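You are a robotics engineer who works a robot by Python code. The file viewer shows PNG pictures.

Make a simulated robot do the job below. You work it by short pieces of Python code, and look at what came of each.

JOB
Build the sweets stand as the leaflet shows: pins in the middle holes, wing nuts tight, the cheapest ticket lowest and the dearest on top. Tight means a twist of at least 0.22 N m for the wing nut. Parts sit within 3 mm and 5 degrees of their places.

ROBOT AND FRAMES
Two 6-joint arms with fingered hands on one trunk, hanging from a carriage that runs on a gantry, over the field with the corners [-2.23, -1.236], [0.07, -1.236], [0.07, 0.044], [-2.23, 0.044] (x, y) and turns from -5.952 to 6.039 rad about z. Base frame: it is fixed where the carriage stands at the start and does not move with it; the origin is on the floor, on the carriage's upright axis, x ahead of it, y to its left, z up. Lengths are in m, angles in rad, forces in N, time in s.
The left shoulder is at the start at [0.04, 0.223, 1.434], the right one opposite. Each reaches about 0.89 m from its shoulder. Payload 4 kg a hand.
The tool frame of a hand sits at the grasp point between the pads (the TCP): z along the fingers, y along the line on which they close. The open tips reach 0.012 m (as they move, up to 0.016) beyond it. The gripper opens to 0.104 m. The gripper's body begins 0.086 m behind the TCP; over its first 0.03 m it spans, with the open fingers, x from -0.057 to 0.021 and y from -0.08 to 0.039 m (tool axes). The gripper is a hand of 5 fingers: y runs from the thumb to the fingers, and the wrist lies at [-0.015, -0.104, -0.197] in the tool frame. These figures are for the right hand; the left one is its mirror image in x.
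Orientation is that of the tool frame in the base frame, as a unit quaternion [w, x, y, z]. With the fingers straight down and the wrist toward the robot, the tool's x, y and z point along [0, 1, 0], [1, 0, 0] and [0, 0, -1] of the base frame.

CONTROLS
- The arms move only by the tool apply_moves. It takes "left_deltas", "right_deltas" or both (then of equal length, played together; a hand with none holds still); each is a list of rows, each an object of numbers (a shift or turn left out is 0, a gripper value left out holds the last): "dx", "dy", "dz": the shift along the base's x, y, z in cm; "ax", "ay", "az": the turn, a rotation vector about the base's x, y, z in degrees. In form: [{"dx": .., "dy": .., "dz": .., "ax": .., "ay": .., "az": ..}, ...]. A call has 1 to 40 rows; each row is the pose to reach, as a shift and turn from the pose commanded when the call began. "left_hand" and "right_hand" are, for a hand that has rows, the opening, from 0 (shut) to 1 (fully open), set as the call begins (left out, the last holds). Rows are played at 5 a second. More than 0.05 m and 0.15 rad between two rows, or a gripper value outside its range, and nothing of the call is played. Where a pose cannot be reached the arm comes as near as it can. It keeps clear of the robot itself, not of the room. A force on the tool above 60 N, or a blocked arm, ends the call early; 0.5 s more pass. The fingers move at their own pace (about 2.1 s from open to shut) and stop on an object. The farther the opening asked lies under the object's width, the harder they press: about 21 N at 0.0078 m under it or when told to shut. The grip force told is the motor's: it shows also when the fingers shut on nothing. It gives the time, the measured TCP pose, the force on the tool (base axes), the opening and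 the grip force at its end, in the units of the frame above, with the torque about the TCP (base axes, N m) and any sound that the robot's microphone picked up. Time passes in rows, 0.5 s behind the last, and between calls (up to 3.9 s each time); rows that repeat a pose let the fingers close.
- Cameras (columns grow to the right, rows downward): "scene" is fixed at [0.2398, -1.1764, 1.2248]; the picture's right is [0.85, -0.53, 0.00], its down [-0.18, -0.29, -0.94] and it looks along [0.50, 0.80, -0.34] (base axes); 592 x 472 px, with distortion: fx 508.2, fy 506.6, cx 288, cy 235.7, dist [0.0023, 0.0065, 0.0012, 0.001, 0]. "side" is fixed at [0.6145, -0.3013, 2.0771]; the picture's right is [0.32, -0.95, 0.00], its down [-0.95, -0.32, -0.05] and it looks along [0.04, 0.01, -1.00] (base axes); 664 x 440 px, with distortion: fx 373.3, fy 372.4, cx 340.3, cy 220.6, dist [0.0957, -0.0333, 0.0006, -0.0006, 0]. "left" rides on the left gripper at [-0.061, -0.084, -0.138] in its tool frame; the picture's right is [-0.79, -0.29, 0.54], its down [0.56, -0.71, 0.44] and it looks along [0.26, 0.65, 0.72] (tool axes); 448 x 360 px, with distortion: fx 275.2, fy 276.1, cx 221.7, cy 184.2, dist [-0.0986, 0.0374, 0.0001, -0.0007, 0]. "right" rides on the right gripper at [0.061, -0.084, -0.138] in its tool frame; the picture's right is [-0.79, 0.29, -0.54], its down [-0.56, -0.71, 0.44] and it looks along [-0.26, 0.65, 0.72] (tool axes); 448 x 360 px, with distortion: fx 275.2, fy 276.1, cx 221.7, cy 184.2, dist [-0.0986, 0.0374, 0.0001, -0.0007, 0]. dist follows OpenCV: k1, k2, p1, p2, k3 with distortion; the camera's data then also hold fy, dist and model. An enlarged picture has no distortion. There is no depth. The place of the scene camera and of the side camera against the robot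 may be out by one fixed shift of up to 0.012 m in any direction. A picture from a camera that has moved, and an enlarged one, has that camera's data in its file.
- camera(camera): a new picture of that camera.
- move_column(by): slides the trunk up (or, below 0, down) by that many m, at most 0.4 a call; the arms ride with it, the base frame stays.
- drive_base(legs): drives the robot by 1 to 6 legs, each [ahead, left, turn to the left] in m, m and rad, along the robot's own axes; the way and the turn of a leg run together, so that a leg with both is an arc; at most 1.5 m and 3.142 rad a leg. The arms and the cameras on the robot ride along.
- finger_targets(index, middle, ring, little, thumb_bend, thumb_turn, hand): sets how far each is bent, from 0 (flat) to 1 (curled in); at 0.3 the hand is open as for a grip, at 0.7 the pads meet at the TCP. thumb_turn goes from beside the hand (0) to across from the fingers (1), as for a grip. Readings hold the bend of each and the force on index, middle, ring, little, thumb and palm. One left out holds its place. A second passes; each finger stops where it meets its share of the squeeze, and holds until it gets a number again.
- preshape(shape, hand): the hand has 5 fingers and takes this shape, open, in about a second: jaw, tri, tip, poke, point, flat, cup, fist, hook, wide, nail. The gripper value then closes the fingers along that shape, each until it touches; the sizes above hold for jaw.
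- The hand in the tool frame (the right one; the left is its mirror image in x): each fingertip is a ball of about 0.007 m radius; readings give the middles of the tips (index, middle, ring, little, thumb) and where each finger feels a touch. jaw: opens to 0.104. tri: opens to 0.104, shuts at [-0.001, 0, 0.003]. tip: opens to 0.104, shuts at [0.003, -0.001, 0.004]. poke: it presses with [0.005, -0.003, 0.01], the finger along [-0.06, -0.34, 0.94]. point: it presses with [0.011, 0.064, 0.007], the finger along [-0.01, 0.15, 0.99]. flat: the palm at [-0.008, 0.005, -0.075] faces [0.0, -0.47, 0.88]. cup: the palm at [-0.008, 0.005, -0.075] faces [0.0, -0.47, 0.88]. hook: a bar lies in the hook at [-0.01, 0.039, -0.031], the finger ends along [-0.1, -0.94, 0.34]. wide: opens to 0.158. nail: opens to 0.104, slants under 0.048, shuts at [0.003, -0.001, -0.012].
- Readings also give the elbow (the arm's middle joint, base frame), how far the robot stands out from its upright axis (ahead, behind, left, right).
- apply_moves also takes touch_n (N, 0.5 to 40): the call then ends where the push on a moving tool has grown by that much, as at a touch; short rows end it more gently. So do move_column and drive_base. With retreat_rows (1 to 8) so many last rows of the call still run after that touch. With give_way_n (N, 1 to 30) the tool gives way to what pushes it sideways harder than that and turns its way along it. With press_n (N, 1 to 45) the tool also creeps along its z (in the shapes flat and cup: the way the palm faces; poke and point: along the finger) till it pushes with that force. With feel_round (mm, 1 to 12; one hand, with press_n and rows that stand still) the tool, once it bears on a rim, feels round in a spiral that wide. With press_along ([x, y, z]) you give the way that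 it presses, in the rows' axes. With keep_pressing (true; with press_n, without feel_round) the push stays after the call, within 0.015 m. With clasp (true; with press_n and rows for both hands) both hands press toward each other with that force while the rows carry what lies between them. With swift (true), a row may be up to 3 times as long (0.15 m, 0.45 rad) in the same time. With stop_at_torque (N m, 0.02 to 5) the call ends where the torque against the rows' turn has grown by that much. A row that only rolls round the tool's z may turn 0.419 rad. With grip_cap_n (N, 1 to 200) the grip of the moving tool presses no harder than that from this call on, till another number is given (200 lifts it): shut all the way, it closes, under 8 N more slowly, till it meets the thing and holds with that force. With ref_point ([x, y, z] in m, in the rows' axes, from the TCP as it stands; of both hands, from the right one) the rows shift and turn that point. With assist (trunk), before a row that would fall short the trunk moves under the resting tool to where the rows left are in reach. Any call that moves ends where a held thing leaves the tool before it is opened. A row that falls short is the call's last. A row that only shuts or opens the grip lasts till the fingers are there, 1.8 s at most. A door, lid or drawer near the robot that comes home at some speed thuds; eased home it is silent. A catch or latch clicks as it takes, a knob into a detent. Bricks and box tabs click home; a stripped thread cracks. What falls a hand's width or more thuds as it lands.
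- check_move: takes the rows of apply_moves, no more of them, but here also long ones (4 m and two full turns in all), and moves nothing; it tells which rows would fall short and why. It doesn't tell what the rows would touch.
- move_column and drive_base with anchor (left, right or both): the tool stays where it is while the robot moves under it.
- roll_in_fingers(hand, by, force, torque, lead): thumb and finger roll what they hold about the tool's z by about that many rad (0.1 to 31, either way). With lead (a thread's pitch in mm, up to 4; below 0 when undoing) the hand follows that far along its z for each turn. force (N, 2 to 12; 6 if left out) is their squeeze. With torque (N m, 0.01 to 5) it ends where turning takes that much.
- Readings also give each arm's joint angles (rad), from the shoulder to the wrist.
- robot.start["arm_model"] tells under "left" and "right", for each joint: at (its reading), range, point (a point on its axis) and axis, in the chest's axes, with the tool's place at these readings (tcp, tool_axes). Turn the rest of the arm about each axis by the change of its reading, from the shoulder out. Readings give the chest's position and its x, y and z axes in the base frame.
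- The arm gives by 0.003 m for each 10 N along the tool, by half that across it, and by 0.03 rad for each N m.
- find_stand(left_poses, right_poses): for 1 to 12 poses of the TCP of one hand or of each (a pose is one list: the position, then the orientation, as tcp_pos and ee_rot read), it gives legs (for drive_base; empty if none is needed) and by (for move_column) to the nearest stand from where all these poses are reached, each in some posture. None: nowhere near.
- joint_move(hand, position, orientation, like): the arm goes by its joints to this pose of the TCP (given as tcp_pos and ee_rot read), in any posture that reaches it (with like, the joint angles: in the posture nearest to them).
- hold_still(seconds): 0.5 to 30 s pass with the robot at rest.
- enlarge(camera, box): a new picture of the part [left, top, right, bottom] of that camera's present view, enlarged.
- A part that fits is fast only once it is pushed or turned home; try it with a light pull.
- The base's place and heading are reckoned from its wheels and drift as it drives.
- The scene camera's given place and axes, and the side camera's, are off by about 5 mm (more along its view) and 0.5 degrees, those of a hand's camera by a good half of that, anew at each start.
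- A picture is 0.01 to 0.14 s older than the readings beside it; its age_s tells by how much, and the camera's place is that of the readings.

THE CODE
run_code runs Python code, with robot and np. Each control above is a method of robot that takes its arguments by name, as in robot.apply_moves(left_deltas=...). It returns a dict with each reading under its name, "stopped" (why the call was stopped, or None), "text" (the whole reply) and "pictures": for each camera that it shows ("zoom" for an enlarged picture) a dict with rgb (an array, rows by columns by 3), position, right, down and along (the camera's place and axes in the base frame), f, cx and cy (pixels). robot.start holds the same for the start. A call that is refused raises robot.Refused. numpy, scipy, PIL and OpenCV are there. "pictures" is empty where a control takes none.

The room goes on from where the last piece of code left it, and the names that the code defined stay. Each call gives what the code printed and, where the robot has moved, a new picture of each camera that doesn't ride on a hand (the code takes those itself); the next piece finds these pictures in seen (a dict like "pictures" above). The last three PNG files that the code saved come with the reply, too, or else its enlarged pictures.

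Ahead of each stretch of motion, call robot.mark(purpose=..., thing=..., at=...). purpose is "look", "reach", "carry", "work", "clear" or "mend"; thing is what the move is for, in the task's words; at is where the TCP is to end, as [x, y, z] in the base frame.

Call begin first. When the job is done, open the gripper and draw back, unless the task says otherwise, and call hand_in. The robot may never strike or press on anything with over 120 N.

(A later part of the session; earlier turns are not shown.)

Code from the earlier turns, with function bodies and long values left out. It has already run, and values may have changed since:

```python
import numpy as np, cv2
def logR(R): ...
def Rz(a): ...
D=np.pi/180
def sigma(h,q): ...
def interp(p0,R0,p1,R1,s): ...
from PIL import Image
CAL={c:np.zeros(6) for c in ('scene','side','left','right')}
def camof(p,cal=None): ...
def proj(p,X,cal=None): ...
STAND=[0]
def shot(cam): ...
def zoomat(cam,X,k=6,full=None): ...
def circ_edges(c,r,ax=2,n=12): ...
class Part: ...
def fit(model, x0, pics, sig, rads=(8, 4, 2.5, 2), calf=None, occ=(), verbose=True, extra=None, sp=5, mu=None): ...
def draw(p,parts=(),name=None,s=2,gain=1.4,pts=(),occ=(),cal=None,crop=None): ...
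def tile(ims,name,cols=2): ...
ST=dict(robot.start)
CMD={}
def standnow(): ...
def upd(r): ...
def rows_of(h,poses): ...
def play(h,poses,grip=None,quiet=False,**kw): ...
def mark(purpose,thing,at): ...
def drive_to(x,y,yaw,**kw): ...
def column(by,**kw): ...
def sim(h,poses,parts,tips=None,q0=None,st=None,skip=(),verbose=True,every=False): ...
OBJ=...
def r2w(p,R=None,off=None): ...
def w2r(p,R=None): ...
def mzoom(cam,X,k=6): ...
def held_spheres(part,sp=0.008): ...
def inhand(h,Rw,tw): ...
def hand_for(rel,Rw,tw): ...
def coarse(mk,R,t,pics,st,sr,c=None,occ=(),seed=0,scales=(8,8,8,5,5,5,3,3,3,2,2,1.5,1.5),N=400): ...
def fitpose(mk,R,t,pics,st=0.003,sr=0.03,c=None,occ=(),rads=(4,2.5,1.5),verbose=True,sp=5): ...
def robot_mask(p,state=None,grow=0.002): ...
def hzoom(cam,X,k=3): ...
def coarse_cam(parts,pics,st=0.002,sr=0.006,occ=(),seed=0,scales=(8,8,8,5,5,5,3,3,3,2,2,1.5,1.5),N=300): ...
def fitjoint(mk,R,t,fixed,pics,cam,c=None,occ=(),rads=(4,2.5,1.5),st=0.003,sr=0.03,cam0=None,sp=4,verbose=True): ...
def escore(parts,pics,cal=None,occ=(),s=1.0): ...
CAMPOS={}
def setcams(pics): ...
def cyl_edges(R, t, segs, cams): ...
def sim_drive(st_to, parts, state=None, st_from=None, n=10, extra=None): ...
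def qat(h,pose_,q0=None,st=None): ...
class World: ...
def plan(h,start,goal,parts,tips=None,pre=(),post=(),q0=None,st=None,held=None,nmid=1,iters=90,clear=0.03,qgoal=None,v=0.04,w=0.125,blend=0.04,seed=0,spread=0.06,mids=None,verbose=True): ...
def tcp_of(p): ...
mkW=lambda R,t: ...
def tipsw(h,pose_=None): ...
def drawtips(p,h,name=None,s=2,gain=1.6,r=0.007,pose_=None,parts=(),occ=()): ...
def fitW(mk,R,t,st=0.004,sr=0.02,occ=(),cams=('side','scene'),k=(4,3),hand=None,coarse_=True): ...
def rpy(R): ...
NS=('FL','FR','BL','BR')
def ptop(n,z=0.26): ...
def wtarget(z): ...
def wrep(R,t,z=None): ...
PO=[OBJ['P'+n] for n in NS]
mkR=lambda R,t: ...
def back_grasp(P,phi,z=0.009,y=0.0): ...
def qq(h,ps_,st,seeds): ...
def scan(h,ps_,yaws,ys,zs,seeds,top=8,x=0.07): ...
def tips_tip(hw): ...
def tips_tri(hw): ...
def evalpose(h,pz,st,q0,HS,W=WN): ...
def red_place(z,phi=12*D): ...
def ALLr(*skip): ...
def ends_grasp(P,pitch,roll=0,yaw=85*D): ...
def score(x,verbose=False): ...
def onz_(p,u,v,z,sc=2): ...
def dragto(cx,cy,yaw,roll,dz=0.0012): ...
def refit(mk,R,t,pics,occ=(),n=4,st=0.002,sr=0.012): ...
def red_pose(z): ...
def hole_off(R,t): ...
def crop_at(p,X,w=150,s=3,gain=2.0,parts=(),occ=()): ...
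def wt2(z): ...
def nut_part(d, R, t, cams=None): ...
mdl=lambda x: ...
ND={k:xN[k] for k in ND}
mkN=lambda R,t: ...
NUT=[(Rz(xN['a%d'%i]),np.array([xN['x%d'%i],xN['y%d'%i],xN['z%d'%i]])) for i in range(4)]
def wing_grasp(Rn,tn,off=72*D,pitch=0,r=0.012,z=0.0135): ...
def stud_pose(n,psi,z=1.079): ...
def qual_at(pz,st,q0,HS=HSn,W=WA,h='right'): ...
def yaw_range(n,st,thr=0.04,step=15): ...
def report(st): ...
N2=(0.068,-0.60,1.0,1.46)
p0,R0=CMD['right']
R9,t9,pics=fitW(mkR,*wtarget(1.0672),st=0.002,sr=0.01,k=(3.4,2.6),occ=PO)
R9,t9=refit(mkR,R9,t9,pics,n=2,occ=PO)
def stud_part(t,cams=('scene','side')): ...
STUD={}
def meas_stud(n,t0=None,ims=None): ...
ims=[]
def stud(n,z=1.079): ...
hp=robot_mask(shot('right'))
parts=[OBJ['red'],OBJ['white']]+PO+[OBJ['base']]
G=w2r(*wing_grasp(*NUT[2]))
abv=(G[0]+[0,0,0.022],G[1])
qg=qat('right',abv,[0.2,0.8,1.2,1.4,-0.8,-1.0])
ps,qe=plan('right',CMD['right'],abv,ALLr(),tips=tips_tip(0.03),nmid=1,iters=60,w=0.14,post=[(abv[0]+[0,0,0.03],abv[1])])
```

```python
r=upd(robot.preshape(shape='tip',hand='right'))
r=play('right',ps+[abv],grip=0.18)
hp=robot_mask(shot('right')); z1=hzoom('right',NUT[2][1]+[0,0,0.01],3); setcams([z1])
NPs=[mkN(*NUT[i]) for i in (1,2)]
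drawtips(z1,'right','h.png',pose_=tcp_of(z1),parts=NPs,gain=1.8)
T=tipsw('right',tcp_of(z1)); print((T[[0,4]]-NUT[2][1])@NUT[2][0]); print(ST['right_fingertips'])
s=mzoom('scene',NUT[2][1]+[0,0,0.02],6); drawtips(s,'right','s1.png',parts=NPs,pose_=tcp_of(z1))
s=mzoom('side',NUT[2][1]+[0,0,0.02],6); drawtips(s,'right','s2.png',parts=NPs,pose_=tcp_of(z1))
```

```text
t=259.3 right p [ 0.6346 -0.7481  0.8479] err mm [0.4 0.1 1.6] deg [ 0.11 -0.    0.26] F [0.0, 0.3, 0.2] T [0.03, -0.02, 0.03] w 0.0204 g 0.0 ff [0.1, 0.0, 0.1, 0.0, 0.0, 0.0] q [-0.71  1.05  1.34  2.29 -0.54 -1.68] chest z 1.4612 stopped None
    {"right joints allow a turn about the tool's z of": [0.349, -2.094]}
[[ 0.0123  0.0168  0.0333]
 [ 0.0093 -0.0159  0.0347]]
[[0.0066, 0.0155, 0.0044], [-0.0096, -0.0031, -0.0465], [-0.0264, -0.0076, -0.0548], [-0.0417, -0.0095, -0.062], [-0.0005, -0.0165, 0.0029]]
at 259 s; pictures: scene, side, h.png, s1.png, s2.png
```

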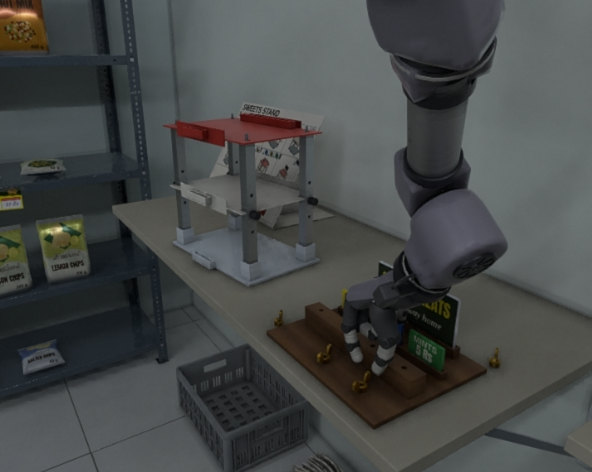

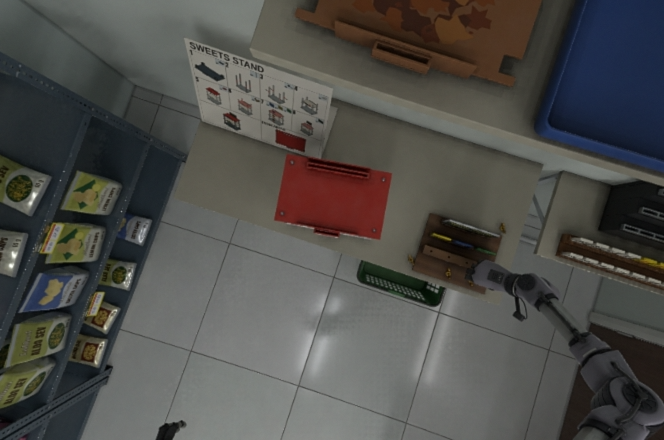

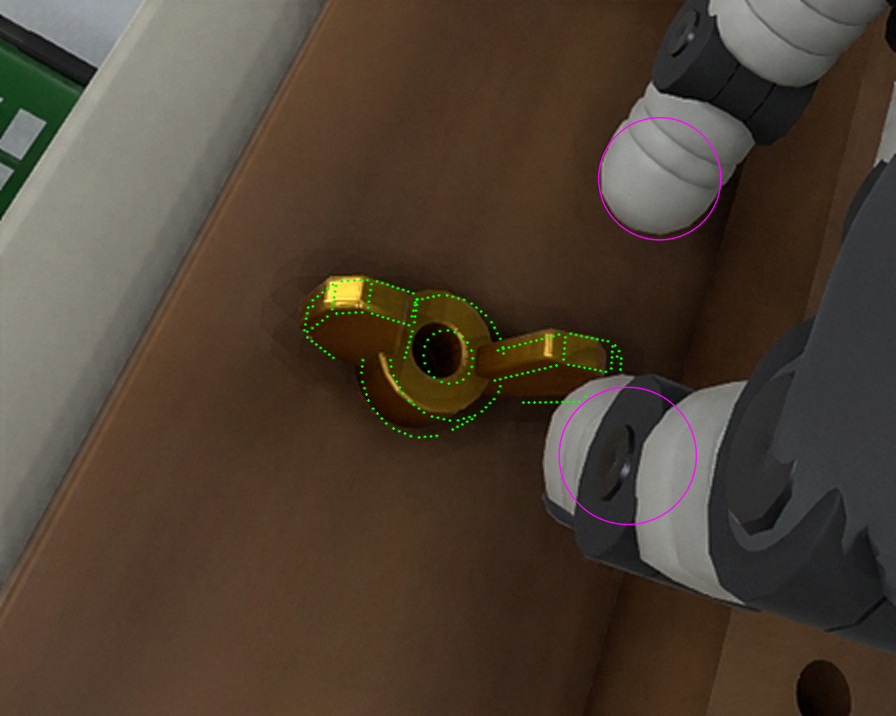

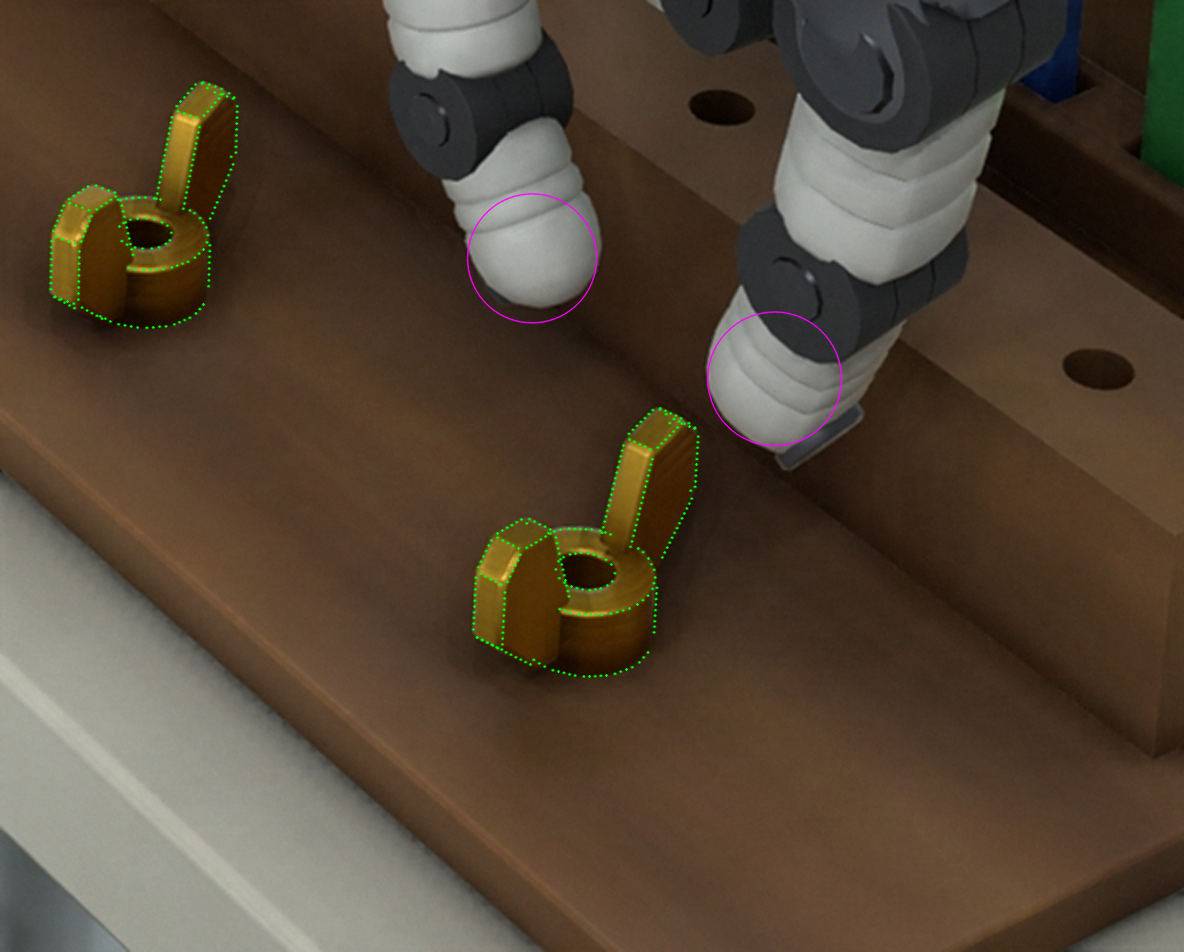

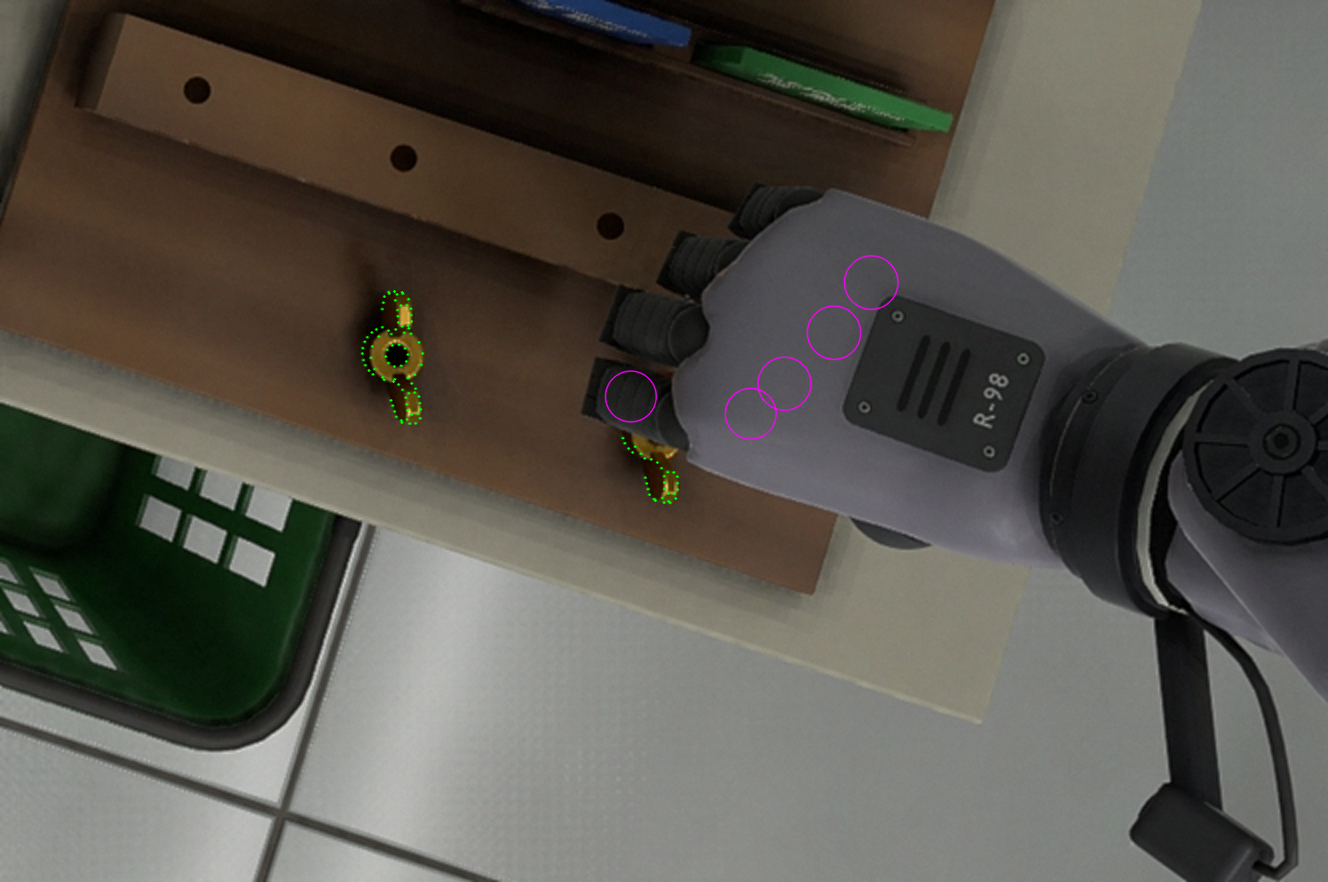

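```python
p0,R0=CMD['right']; g=(p0+[0,0,-0.0218],R0)
r=play('right',[(p0+[0,0,-0.006],R0),(p0+[0,0,-0.015],R0),(p0+[0,0,-0.020],R0),g])
r=play('right',[g]*3,grip=0.0,grip_cap_n=12); print(ST['right_fingertips'])
def nut_pics(X,hand=True,fixed=('scene','side')):
    pics=[mzoom(c,X,6) for c in fixed]
    if hand: pics.append(hzoom('right',X,3))
    CAMPOS.clear(); setcams(pics); return pics
pics=nut_pics(NUT[2][1]+[0,0,0.01])
drawtips(pics[0],'right','s1.png',parts=[mkN(*NUT[2])]); drawtips(pics[2],'right','h.png',pose_=tcp_of(pics[2]),gain=1.8)
```

```text
t=260.3 right p [ 0.6317 -0.7488  0.8255] err mm [-2.5 -0.6  1. ] deg [0.12 0.11 0.26] F [-1.2, 0.8, 0.6] T [0.02, -0.01, 0.03] w 0.0204 g 0.1 ff [0.0, 0.1, 0.0, 0.0, 0.0, 0.1] q [-0.61  0.96  1.25  2.17 -0.6  -1.67] chest z 1.4612 stopped None
    {"right joints allow a turn about the tool's z of": [0.349, -2.094]}
t=262.4 right p [ 0.632  -0.7488  0.8257] err mm [-2.2 -0.6  1.2] deg [ 0.11 -0.    0.26] F [0.2, 0.5, -0.6] T [-0.03, -0.04, 0.03] w 0.0016 g 11.9 ff [9.9, 0.0, 0.0, 0.0, 9.9, 0.0] q [-0.62  0.96  1.25  2.17 -0.6  -1.67] chest z 1.4612 stopped None
    {'left_mean force': [0.03, -0.03, 0.01], 'right_mean force': [-0.15, 0.07, 0.02], 'right_touch': [[0.0029, 0.0014, 0.0027], None, None, None, [0.0006, -0.0028, 0.0028]], "right joints allow a turn about the tool's z of": [0.349, -2.094]}
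[[0.0054, 0.0052, 0.0037], [-0.01, -0.0028, -0.0559], [-0.0262, -0.0065, -0.0638], [-0.0418, -0.0086, -0.0677], [-0.002, -0.0059, 0.002]]
at 262 s; pictures: scene, side, s1.png, h.png
```

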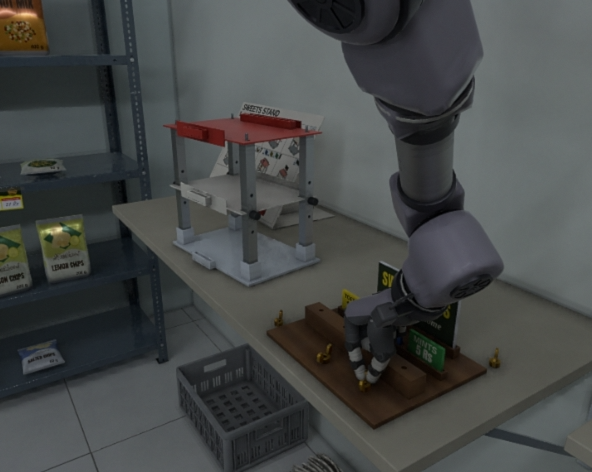

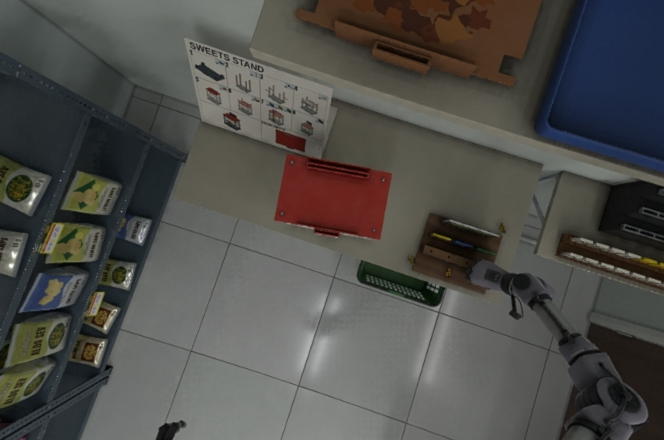

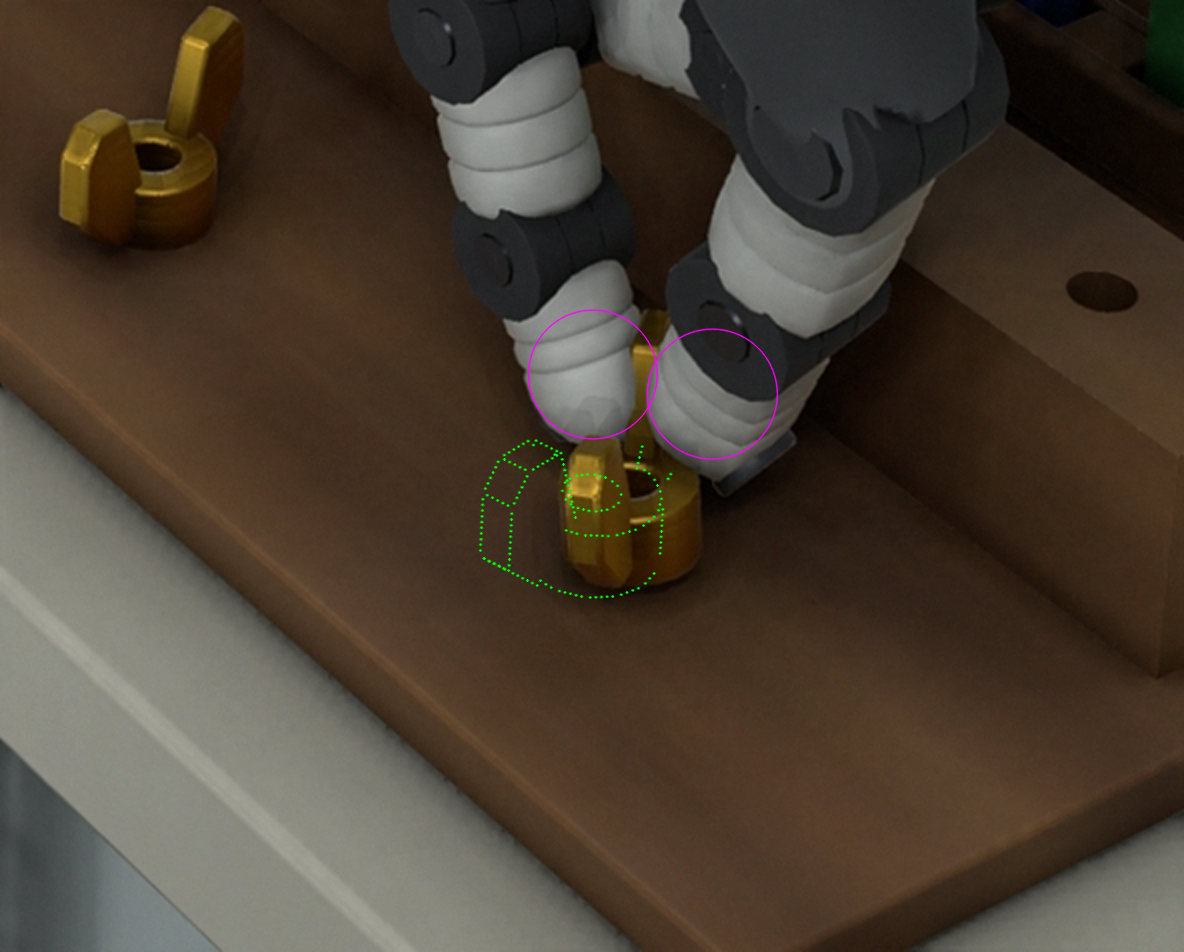

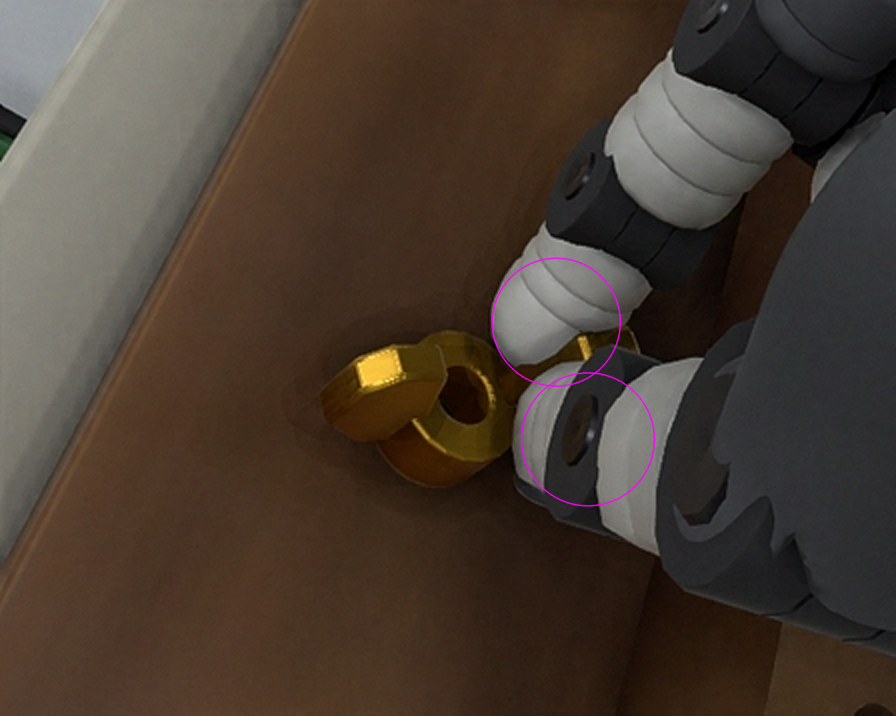

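```python
def fit_nut(pics,R0,t0,st=0.002,sr=(0.05,0.05,0.15),n=4,occ=(),free_cam=True,verbose=True):
    # scene/side pictures are in the world frame; the hand picture gets its own shift
    out=[]; sr=np.array(sr); c=t0+R0@np.array([0,0,0.01])
    hp=[p for p in pics if p['cam']=='right']; fx=[p for p in pics if p['cam']!='right']
    for k in range(n):
        R1,t1=coarse(mkN,R0,t0,fx if fx else hp,st,sr,c=c,occ=occ,seed=k,scales=(8,5,5,3,3,2,2,1.5),N=300)
        cal=CAL
        if hp and fx and free_cam:
            c1=coarse_cam([mkN(R1,t1)],hp,st=0.0012,sr=0.001,occ=occ,seed=k,scales=(8,5,5,3,3,2,1.5),N=120)
            R1,t1,cal=fitjoint(mkN,R1,t1,[],pics,'right',c=c,occ=occ,rads=(4,2.5,1.5),st=st,sr=sr,cam0=c1,sp=3,verbose=False)
        else: R1,t1=fitpose(mkN,R1,t1,pics,st=st,sr=sr,c=c,occ=occ,verbose=False,sp=3)
        out.append((escore([mkN(R1,t1)],pics,cal,occ),R1,t1,cal))
        if verbose: print(round(out[-1][0]),t1,rpy(R1))
    out.sort(key=lambda a:-a[0]); return out[0][1:]
for p in pics: p['sph'][:,3]-=0.002
Rn,tn,cal=fit_nut([pics[0],pics[2]],Rz(38*D),NUT[2][1]+[0.004,-0.001,0])
T=tipsw('right',tcp_of(pics[2])); print((T[[0,4]]-tn)@Rn)
tile([crop_at(pics[0],tn+[0,0,0.01],w=400,s=3,parts=[mkN(Rn,tn)]),draw(pics[2],[mkN(Rn,tn)],None,s=2.2,gain=1.8,cal=cal)],'t.png')
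```

```text
169 [ 0.6281 -0.759   0.807 ] [-5.52  3.69 34.87]
170 [ 0.6277 -0.7593  0.8074] [-5.49  3.69 34.88]
169 [ 0.6279 -0.7591  0.8072] [-5.54  3.68 34.89]
170 [ 0.6278 -0.7593  0.8073] [-5.48  3.67 34.88]
[[ 0.0089  0.004   0.0137]
 [ 0.008  -0.0094  0.014 ]]
at 262 s; pictures: t.png
```

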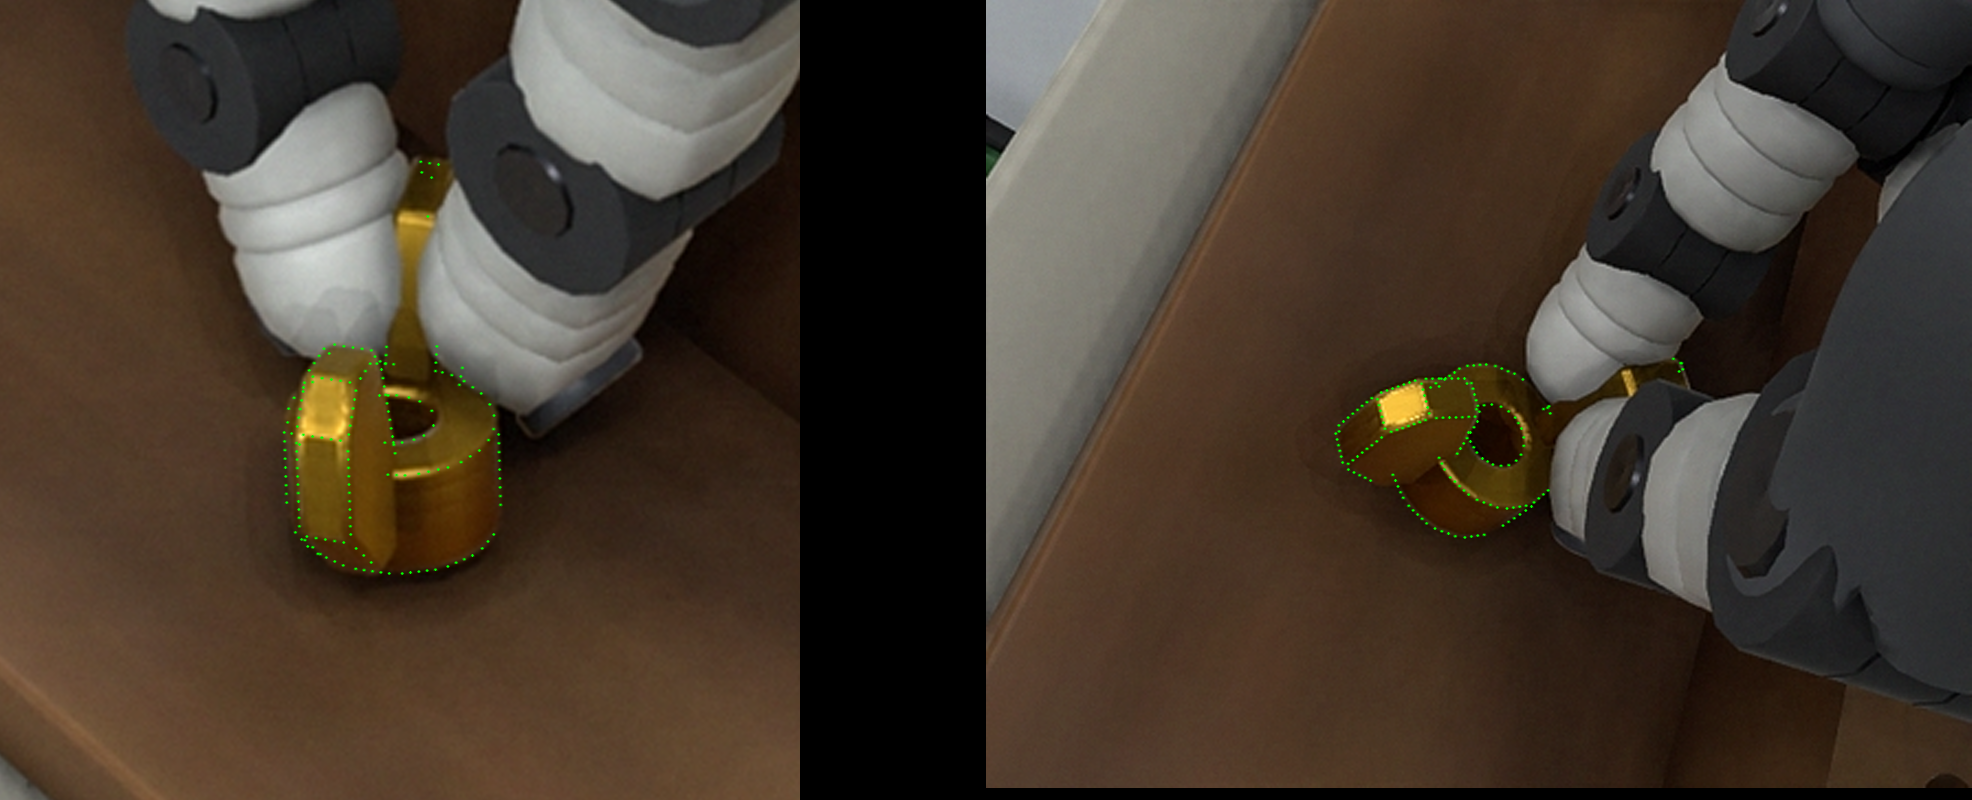

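```python
def true_tcp(p,cal):
    # TCP (world) implied by the fitted pose of the hand camera
    o0,R0=camof(p); o1,R1=camof(p,cal); t,R=r2w(*tcp_of(p)); Q=R1@R0.T
    return o1+Q@(t-o0),Q@R
tt,Rt=true_tcp(pics[2],cal); print(tt-r2w(tcp_of(pics[2])[0]), tt-r2w(CMD['right'][0]))
T=np.array(ST['right_fingertips'])@Rt.T+tt; print((T[[0,4]]-tn)@Rn)
tc=np.array([ST['right_touch'][0],ST['right_touch'][4]])@Rt.T+tt; print((tc-tn)@Rn)
relN=(Rt.T@Rn,Rt.T@(tn-tt)); print(relN)
```

```text
[-0.      0.0011  0.0012] [-0.0001 -0.0004  0.0003]
[[ 0.0094  0.0047  0.0149]
 [ 0.0085 -0.0087  0.0153]]
[[ 0.0091  0.0001  0.0155]
 [ 0.0083 -0.0046  0.0149]]
(array([[-0.7938,  0.6082,  0.0042],
       [ 0.6045,  0.7883,  0.1147],
       [ 0.0664,  0.0936, -0.9934]]), array([ 0.0099, -0.006 ,  0.0175]))
at 262 s; pictures: none, as the robot has not moved
```

```python
p0,R0=CMD['right']; mark('mend','wing nut',p0)
r=play('right',[(p0,R0)]*1,grip=0.18)
pics=nut_pics(tn+[0,0,0.01],fixed=('scene',))
for p in pics: p['sph'][:,3]-=0.002
Rn,tn,cal=fit_nut(pics,Rz(33*D),tn,n=2,sr=(0.005,0.005,0.2))
tt,Rt=true_tcp(pics[-1],cal); print(tt-r2w(CMD['right'][0]))
T=np.array(ST['right_fingertips'])@Rt.T+tt; print((T[[0,4]]-tn)@Rn)
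tile([crop_at(pics[0],tn+[0,0,0.01],w=400,s=3,parts=[mkN(Rn,tn)]),draw(pics[-1],[mkN(Rn,tn)],None,s=2.2,gain=1.8,cal=cal)],'t.png')
```

```text
t=263.8 right p [ 0.6321 -0.7488  0.8257] err mm [-2.1 -0.6  1.2] deg [ 0.11 -0.    0.26] F [-0.1, 0.4, -0.2] T [-0.02, -0.05, 0.02] w 0.0189 g 0.1 ff [0.0, 0.0, 0.0, 0.1, 0.0, 0.0] q [-0.62  0.96  1.25  2.17 -0.6  -1.67] chest z 1.4612 stopped None
    {'left_mean force': [-0.05, 0.1, 0.08], 'right_mean force': [0.18, -0.11, -0.1], "right joints allow a turn about the tool's z of": [0.349, -2.094]}
282 [ 0.6274 -0.7578  0.8063] [-0.01 -0.05 29.76]
282 [ 0.6273 -0.7579  0.8063] [-0.02  0.01 29.77]
[-0.0009 -0.0014  0.0018]
[[ 0.0125  0.015   0.0157]
 [ 0.0007 -0.0175  0.0167]]
at 264 s; pictures: scene, side, t.png
```

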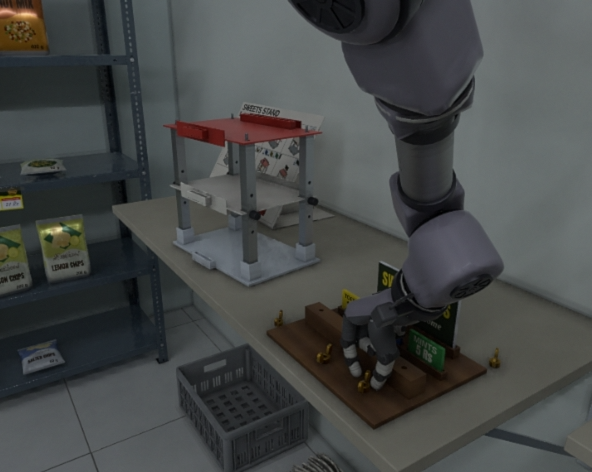

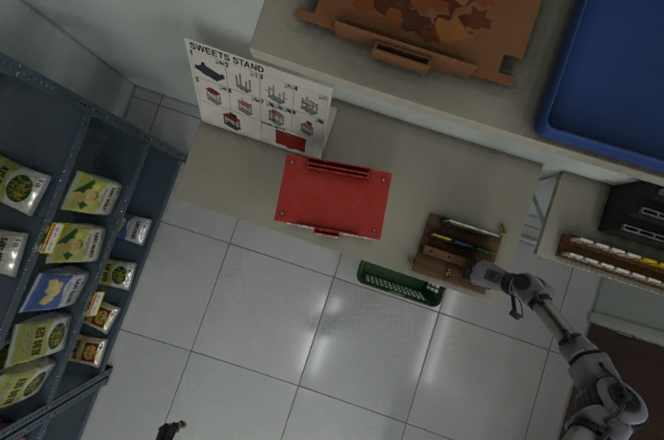

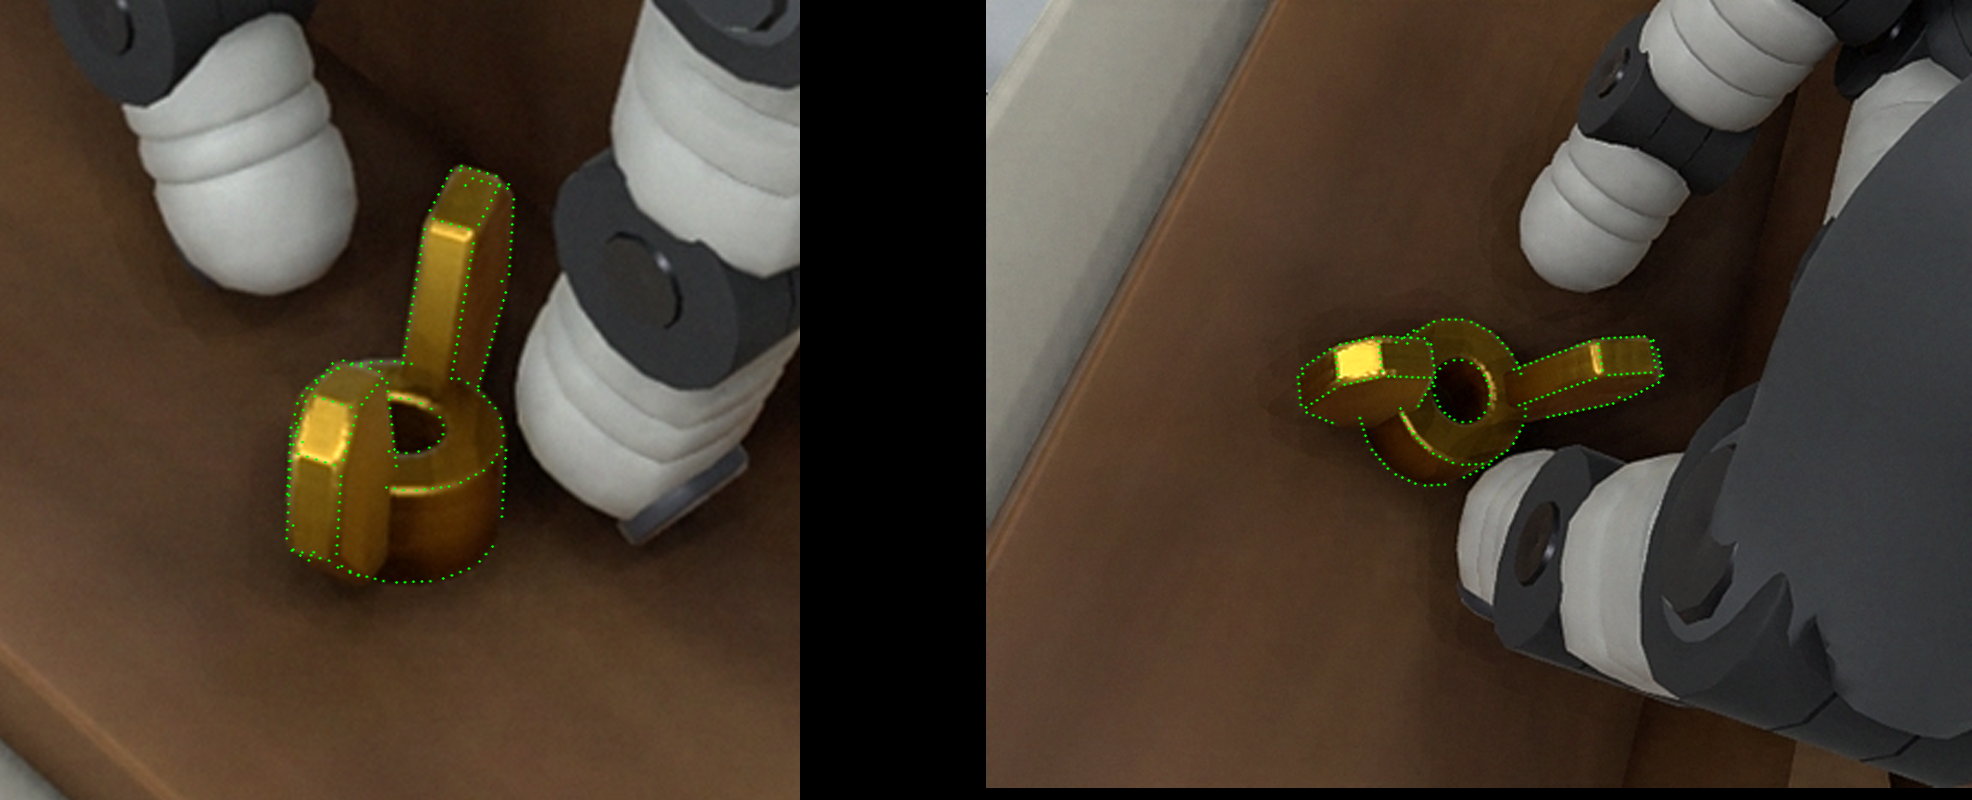

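```python
o,_=camof(pics[0]); d=(tn-o); tn2=o+d*(0.8073-o[2])/d[2]; print(tn2)
def circ(im,p,X,s,col,r=0.0065,off=(0,0)):
    o,Rc=camof(p); u,v=(proj(p,X)+0.5)*s-0.5-np.array(off); rr=p['f']*r/((X-o)@Rc[:,2])*s
    cv2.circle(im,(int(u*8),int(v*8)),int(rr*8),col,1,cv2.LINE_AA,3)
im=np.ascontiguousarray(draw(pics[0],[mkN(Rn,tn2)],None,s=3,gain=1.8))
TT=np.array(ST['right_fingertips'])[[0,4]]
pc,Rc_=r2w(*CMD['right'])
for X in TT@Rt.T+tt+(tn2-tn): circ(im,pics[0],X,3,(255,0,255))
for X in TT@Rc_.T+pc: circ(im,pics[0],X,3,(0,255,255))
Image.fromarray(im[300:1100,500:1400]).save('t.png')
print((TT@Rc_.T+pc-tn2)@Rn)
```

```text
[ 0.6264 -0.7588  0.8073]
[[ 0.0152  0.0161  0.013 ]
 [ 0.0033 -0.0164  0.014 ]]
at 264 s; pictures: t.png
```

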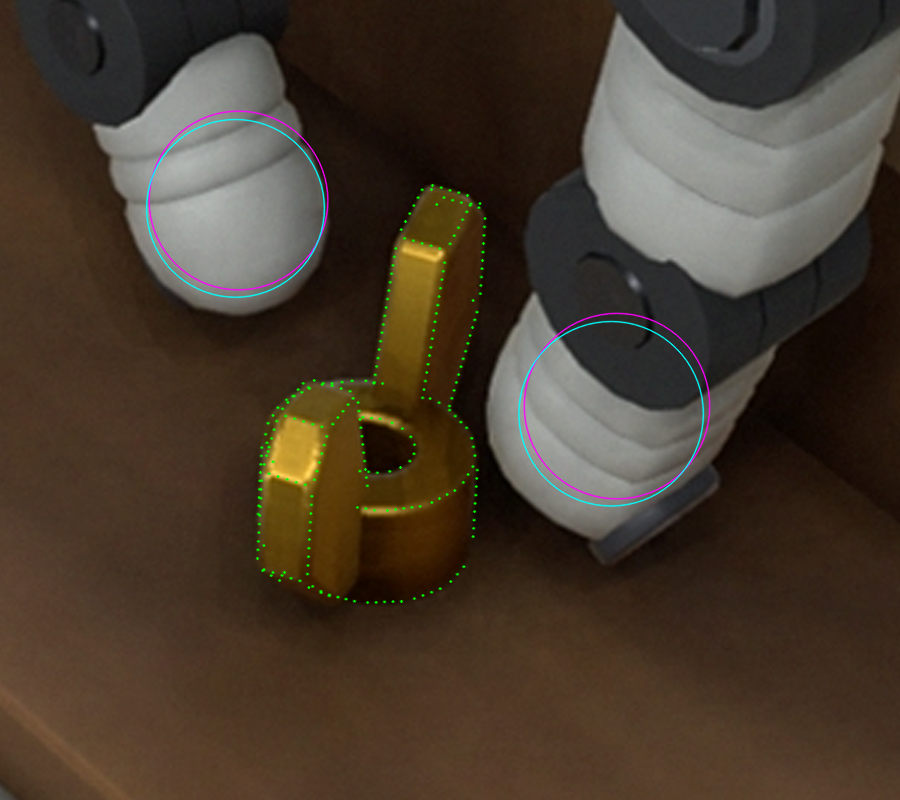

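```python
tm=0.5*(pc+tt+(tn2-tn)); NUT[2]=(Rz(rpy(Rn)[2]*D),tn2)
G=wing_grasp(*NUT[2],off=70*D,r=0.0138,z=0.0122)
p0,R0=CMD['right']; g=(p0+(G[0]-tm),w2r(*G)[1]); print(g[0]-p0,logR(g[1]@R0.T)/D)
sim('right',[interp(p0,R0,*g,s) for s in (0.5,1)],ALLr('nut2'),every=True)
r=play('right',[interp(p0,R0,*g,s) for s in (0.3,0.7,1)])
r=play('right',[g]*2,grip=0.0,grip_cap_n=8); print(ST['right_fingertips'])
pics=nut_pics(tn+[0,0,0.01],fixed=('scene',))
for p in pics: p['sph'][:,3]-=0.002
Rn,tn,cal=fit_nut(pics,Rz(38*D),tn2+[0.002,-0.001,0],n=3)
tt,Rt=true_tcp(pics[-1],cal); print(tt-r2w(CMD['right'][0]))
T=np.array(ST['right_fingertips'])@Rt.T+tt; print((T[[0,4]]-tn)@Rn)
tile([crop_at(pics[0],tn+[0,0,0.01],w=400,s=3,parts=[mkN(Rn,tn)]),draw(pics[-1],[mkN(Rn,tn)],None,s=2.2,gain=1.8,cal=cal)],'t.png')
```

```text
[ 0.004   0.0041 -0.0029] [ 0.      0.     12.3202]
[ 0.6362 -0.7462  0.823 ] [-0.55  0.94  1.2   2.12 -0.71 -1.73] 0.0 (0.0053, 'rack', 'tip')
[ 0.6382 -0.7442  0.8216] [-0.49  0.93  1.15  2.06 -0.81 -1.8 ] 0.0 (0.0039, 'rack', 'tip')
{'n': 2, 'err': np.float64(0.0), 'margin': np.float64(0.6), 'sigma': np.float64(0.06), 'dq': np.float64(0.11), 'clear': (1, 0.0039, 'rack', 'tip'), 'q': array([-0.49,  0.93,  1.15,  2.06, -0.81, -1.8 ])}
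t=264.9 right p [ 0.6379 -0.7445  0.8216] err mm [-0.3 -0.3 -0. ] deg [ 0.13 -0.22 -0.01] F [0.0, 0.0, -0.5] T [-0.02, -0.01, 0.0] w 0.0187 g 0.0 ff [0.1, 0.0, 0.0, 0.0, 0.0, 0.0] q [-0.5   0.93  1.16  2.07 -0.8  -1.8 ] chest z 1.4612 stopped None
    {"right joints allow a turn about the tool's z of": [0.524, -1.745]}
t=266.6 right p [ 0.6373 -0.7441  0.8219] err mm [-0.9  0.1  0.3] deg [ 0.12 -0.1  -0.14] F [-0.5, 0.2, 0.1] T [-0.01, -0.01, 0.01] w 0.0008 g 8.0 ff [7.5, 0.0, 0.1, 0.0, 7.4, 0.1] q [-0.5   0.93  1.16  2.07 -0.8  -1.8 ] chest z 1.4612 stopped None
    {'left_mean force': [0.13, -0.02, 0.02], 'right_mean force': [0.09, 0.15, -0.06], 'right_touch': [[0.0043, 0.0016, 0.0026], None, None, None, [0.0021, -0.0015, 0.0028]], "right joints allow a turn about the tool's z of": [0.524, -1.745]}
[[0.0068, 0.0061, 0.0033], [-0.0109, -0.004, -0.054], [-0.0265, -0.007, -0.0616], [-0.0423, -0.0088, -0.067], [-0.0013, -0.0059, 0.0024]]
251 [ 0.6282 -0.7588  0.809 ] [-2.96  4.34 41.25]
253 [ 0.6281 -0.7589  0.8091] [-2.98  4.38 41.28]
253 [ 0.6279 -0.759   0.8093] [-2.98  4.32 41.28]
[-0.0014 -0.0019  0.0022]
[[ 0.0114  0.0056  0.0124]
 [ 0.0118 -0.0089  0.0126]]
at 267 s; pictures: scene, side, t.png
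```

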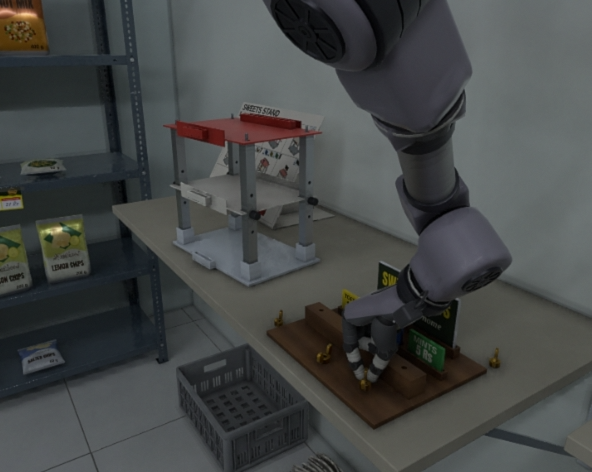

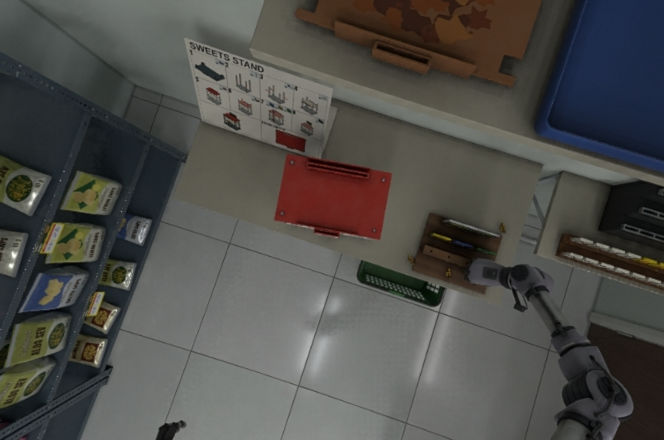

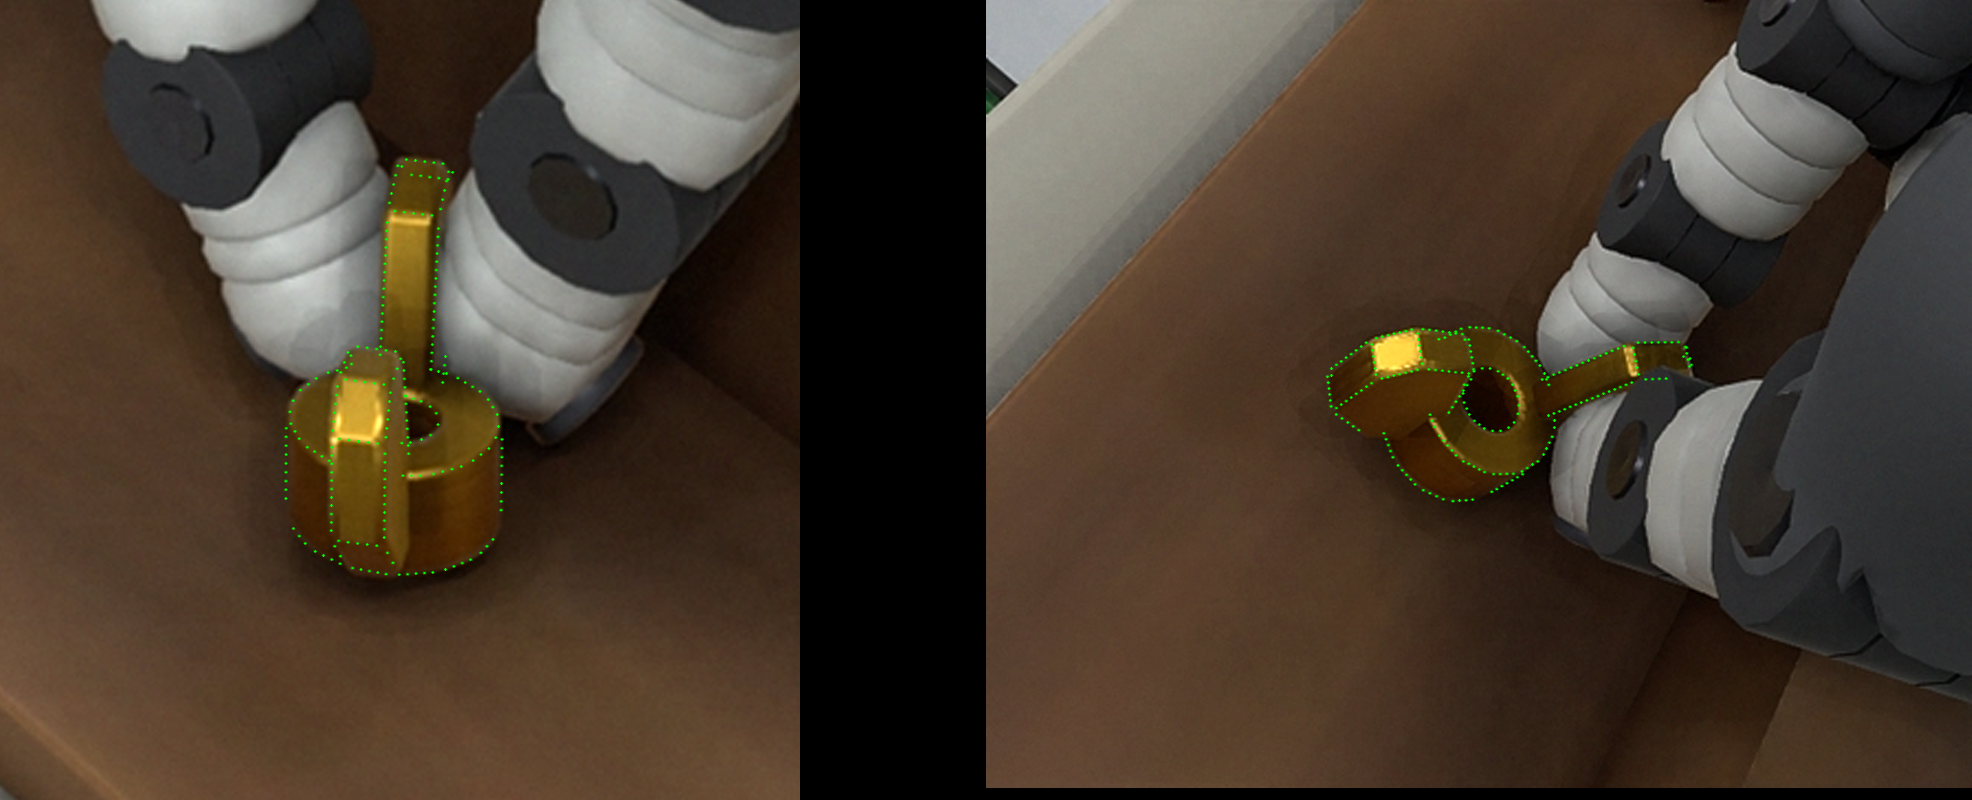

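```python
rel=inhand('right',Rn,tn); Ntool=nut_part(ND,rel[0],rel[1],cams=['scene']); HSN=held_spheres(Ntool)
def nut_hand(n,phi,z): return hand_for(rel,Rz(phi),stud(n,z))
WA=World(ALLr('nut2')); q=np.array([0.3,0.8,1.6,1.2,-1.4,-1.0]); st=standnow()
def phi_scan(n,phis,q,W=None):
    for phi in phis:
        v,q=qual_at(nut_hand(n,phi*D,1.081),standnow(),q,W=WA if W is None else W); print(phi,round(v,3),q.round(2))
phi_scan('FR',range(70,-121,-15),q)
```

```text
70 0.088 [ 0.44  0.63  1.52  1.3  -1.65 -1.11]
55 0.093 [ 0.32  0.68  1.66  1.24 -1.46 -0.85]
40 0.091 [ 0.21  0.7   1.79  1.09 -1.3  -0.56]
25 0.088 [ 0.13  0.67  1.89  0.87 -1.23 -0.26]
10 0.088 [ 0.1   0.59  1.95  0.6  -1.25  0.02]
-5 0.09 [ 0.1   0.48  1.97  0.32 -1.32  0.24]
-20 0.096 [ 0.12  0.35  1.96  0.05 -1.41  0.41]
-35 0.104 [ 0.16  0.23  1.92 -0.2  -1.49  0.56]
-50 0.109 [ 0.22  0.13  1.85 -0.43 -1.57  0.74]
-65 0.085 [ 0.28  0.06  1.75 -0.6  -1.67  0.92]
-80 0.057 [ 0.35  0.02  1.64 -0.72 -1.78  1.13]
-95 0.024 [ 0.42  0.    1.51 -0.78 -1.91  1.34]
-110 -1 [ 0.51  0.    1.37 -0.77 -2.01  1.58]
at 267 s; pictures: none, as the robot has not moved
```

```python
p0,R0=CMD['right']; hov=nut_hand('FR',72*D,1.0895)
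ps,qe=plan('right',CMD['right'],hov,ALLr('nut2'),held=HSN,nmid=1,iters=50,pre=[(p0+[0,0,0.035],R0)],post=[(hov[0]+[0,-0.004,0.02],hov[1])],mids=[(np.array([0.66,-0.52,1.09]),interp(p0,R0,*hov,0.65)[1])],spread=0.03,w=0.13)
print([p.round(3) for p,R in ps[::3]])
mark('carry','wing nut',nut_hand('FR',72*D,1.08)[0])
r=play('right',ps+[hov])
pics=nut_pics(stud('FR',1.093))
for p in pics: p['sph'][:,3]-=0.002
Rn,tn,cal=fit_nut(pics,Rz(72*D),stud('FR',1.0895),n=3,st=0.002,sr=(0.03,0.03,0.05),occ=[OBJ['red']])
print('off mm',(tn-STUD['FR'])*1000,rpy(Rn))
SP=stud_part(STUD['FR'],cams=('scene','right'))
tile([crop_at(p,tn+[0,0,0.004],w=330,s=3 if p['cam']!='right' else 2,parts=[mkN(Rn,tn),SP]) for p in pics],'t.png',cols=3)
```

```text
plan cost 0.80 rows 15 qual 0.049 dq 0.14 tight 0 (0.008216441563769779, 'rack', 'tip') min 0.0082 q [ 0.46  0.63  1.52  1.31 -1.69 -1.13] mid [array([ 0.687, -0.54 ,  1.039])]
[array([ 0.638, -0.744,  0.836]), array([ 0.654, -0.678,  0.916]), array([ 0.674, -0.593,  0.992]), array([ 0.683, -0.499,  1.058]), array([ 0.674, -0.395,  1.108])]
t=270.1 right p [ 0.6722 -0.3612  1.1042] err mm [ 0.3 -0.7  1.3] deg [-0.37  0.1   0.03] F [0.1, 0.6, -0.3] T [-0.01, 0.01, 0.02] w 0.0 g 7.8 ff [8.1, 0.0, 0.1, 0.0, 8.1, 0.0] q [ 0.46  0.63  1.52  1.31 -1.7  -1.12] chest z 1.4612 stopped None
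    {'right_touch': [[0.0035, 0.0019, 0.0041], None, None, None, [0.0028, -0.0015, 0.0031]], "right joints allow a turn about the tool's z of": [2.967, -0.349]}
153 [ 0.6701 -0.3781  1.0893] [-1.16 -0.08 70.28]
153 [ 0.6701 -0.3781  1.0893] [-1.16 -0.08 70.29]
157 [ 0.6697 -0.3789  1.0894] [-1.11 -0.09 70.24]
off mm [2.3018 1.1699 7.2256] [-1.11 -0.09 70.24]
at 270 s; pictures: scene, side, t.png
```

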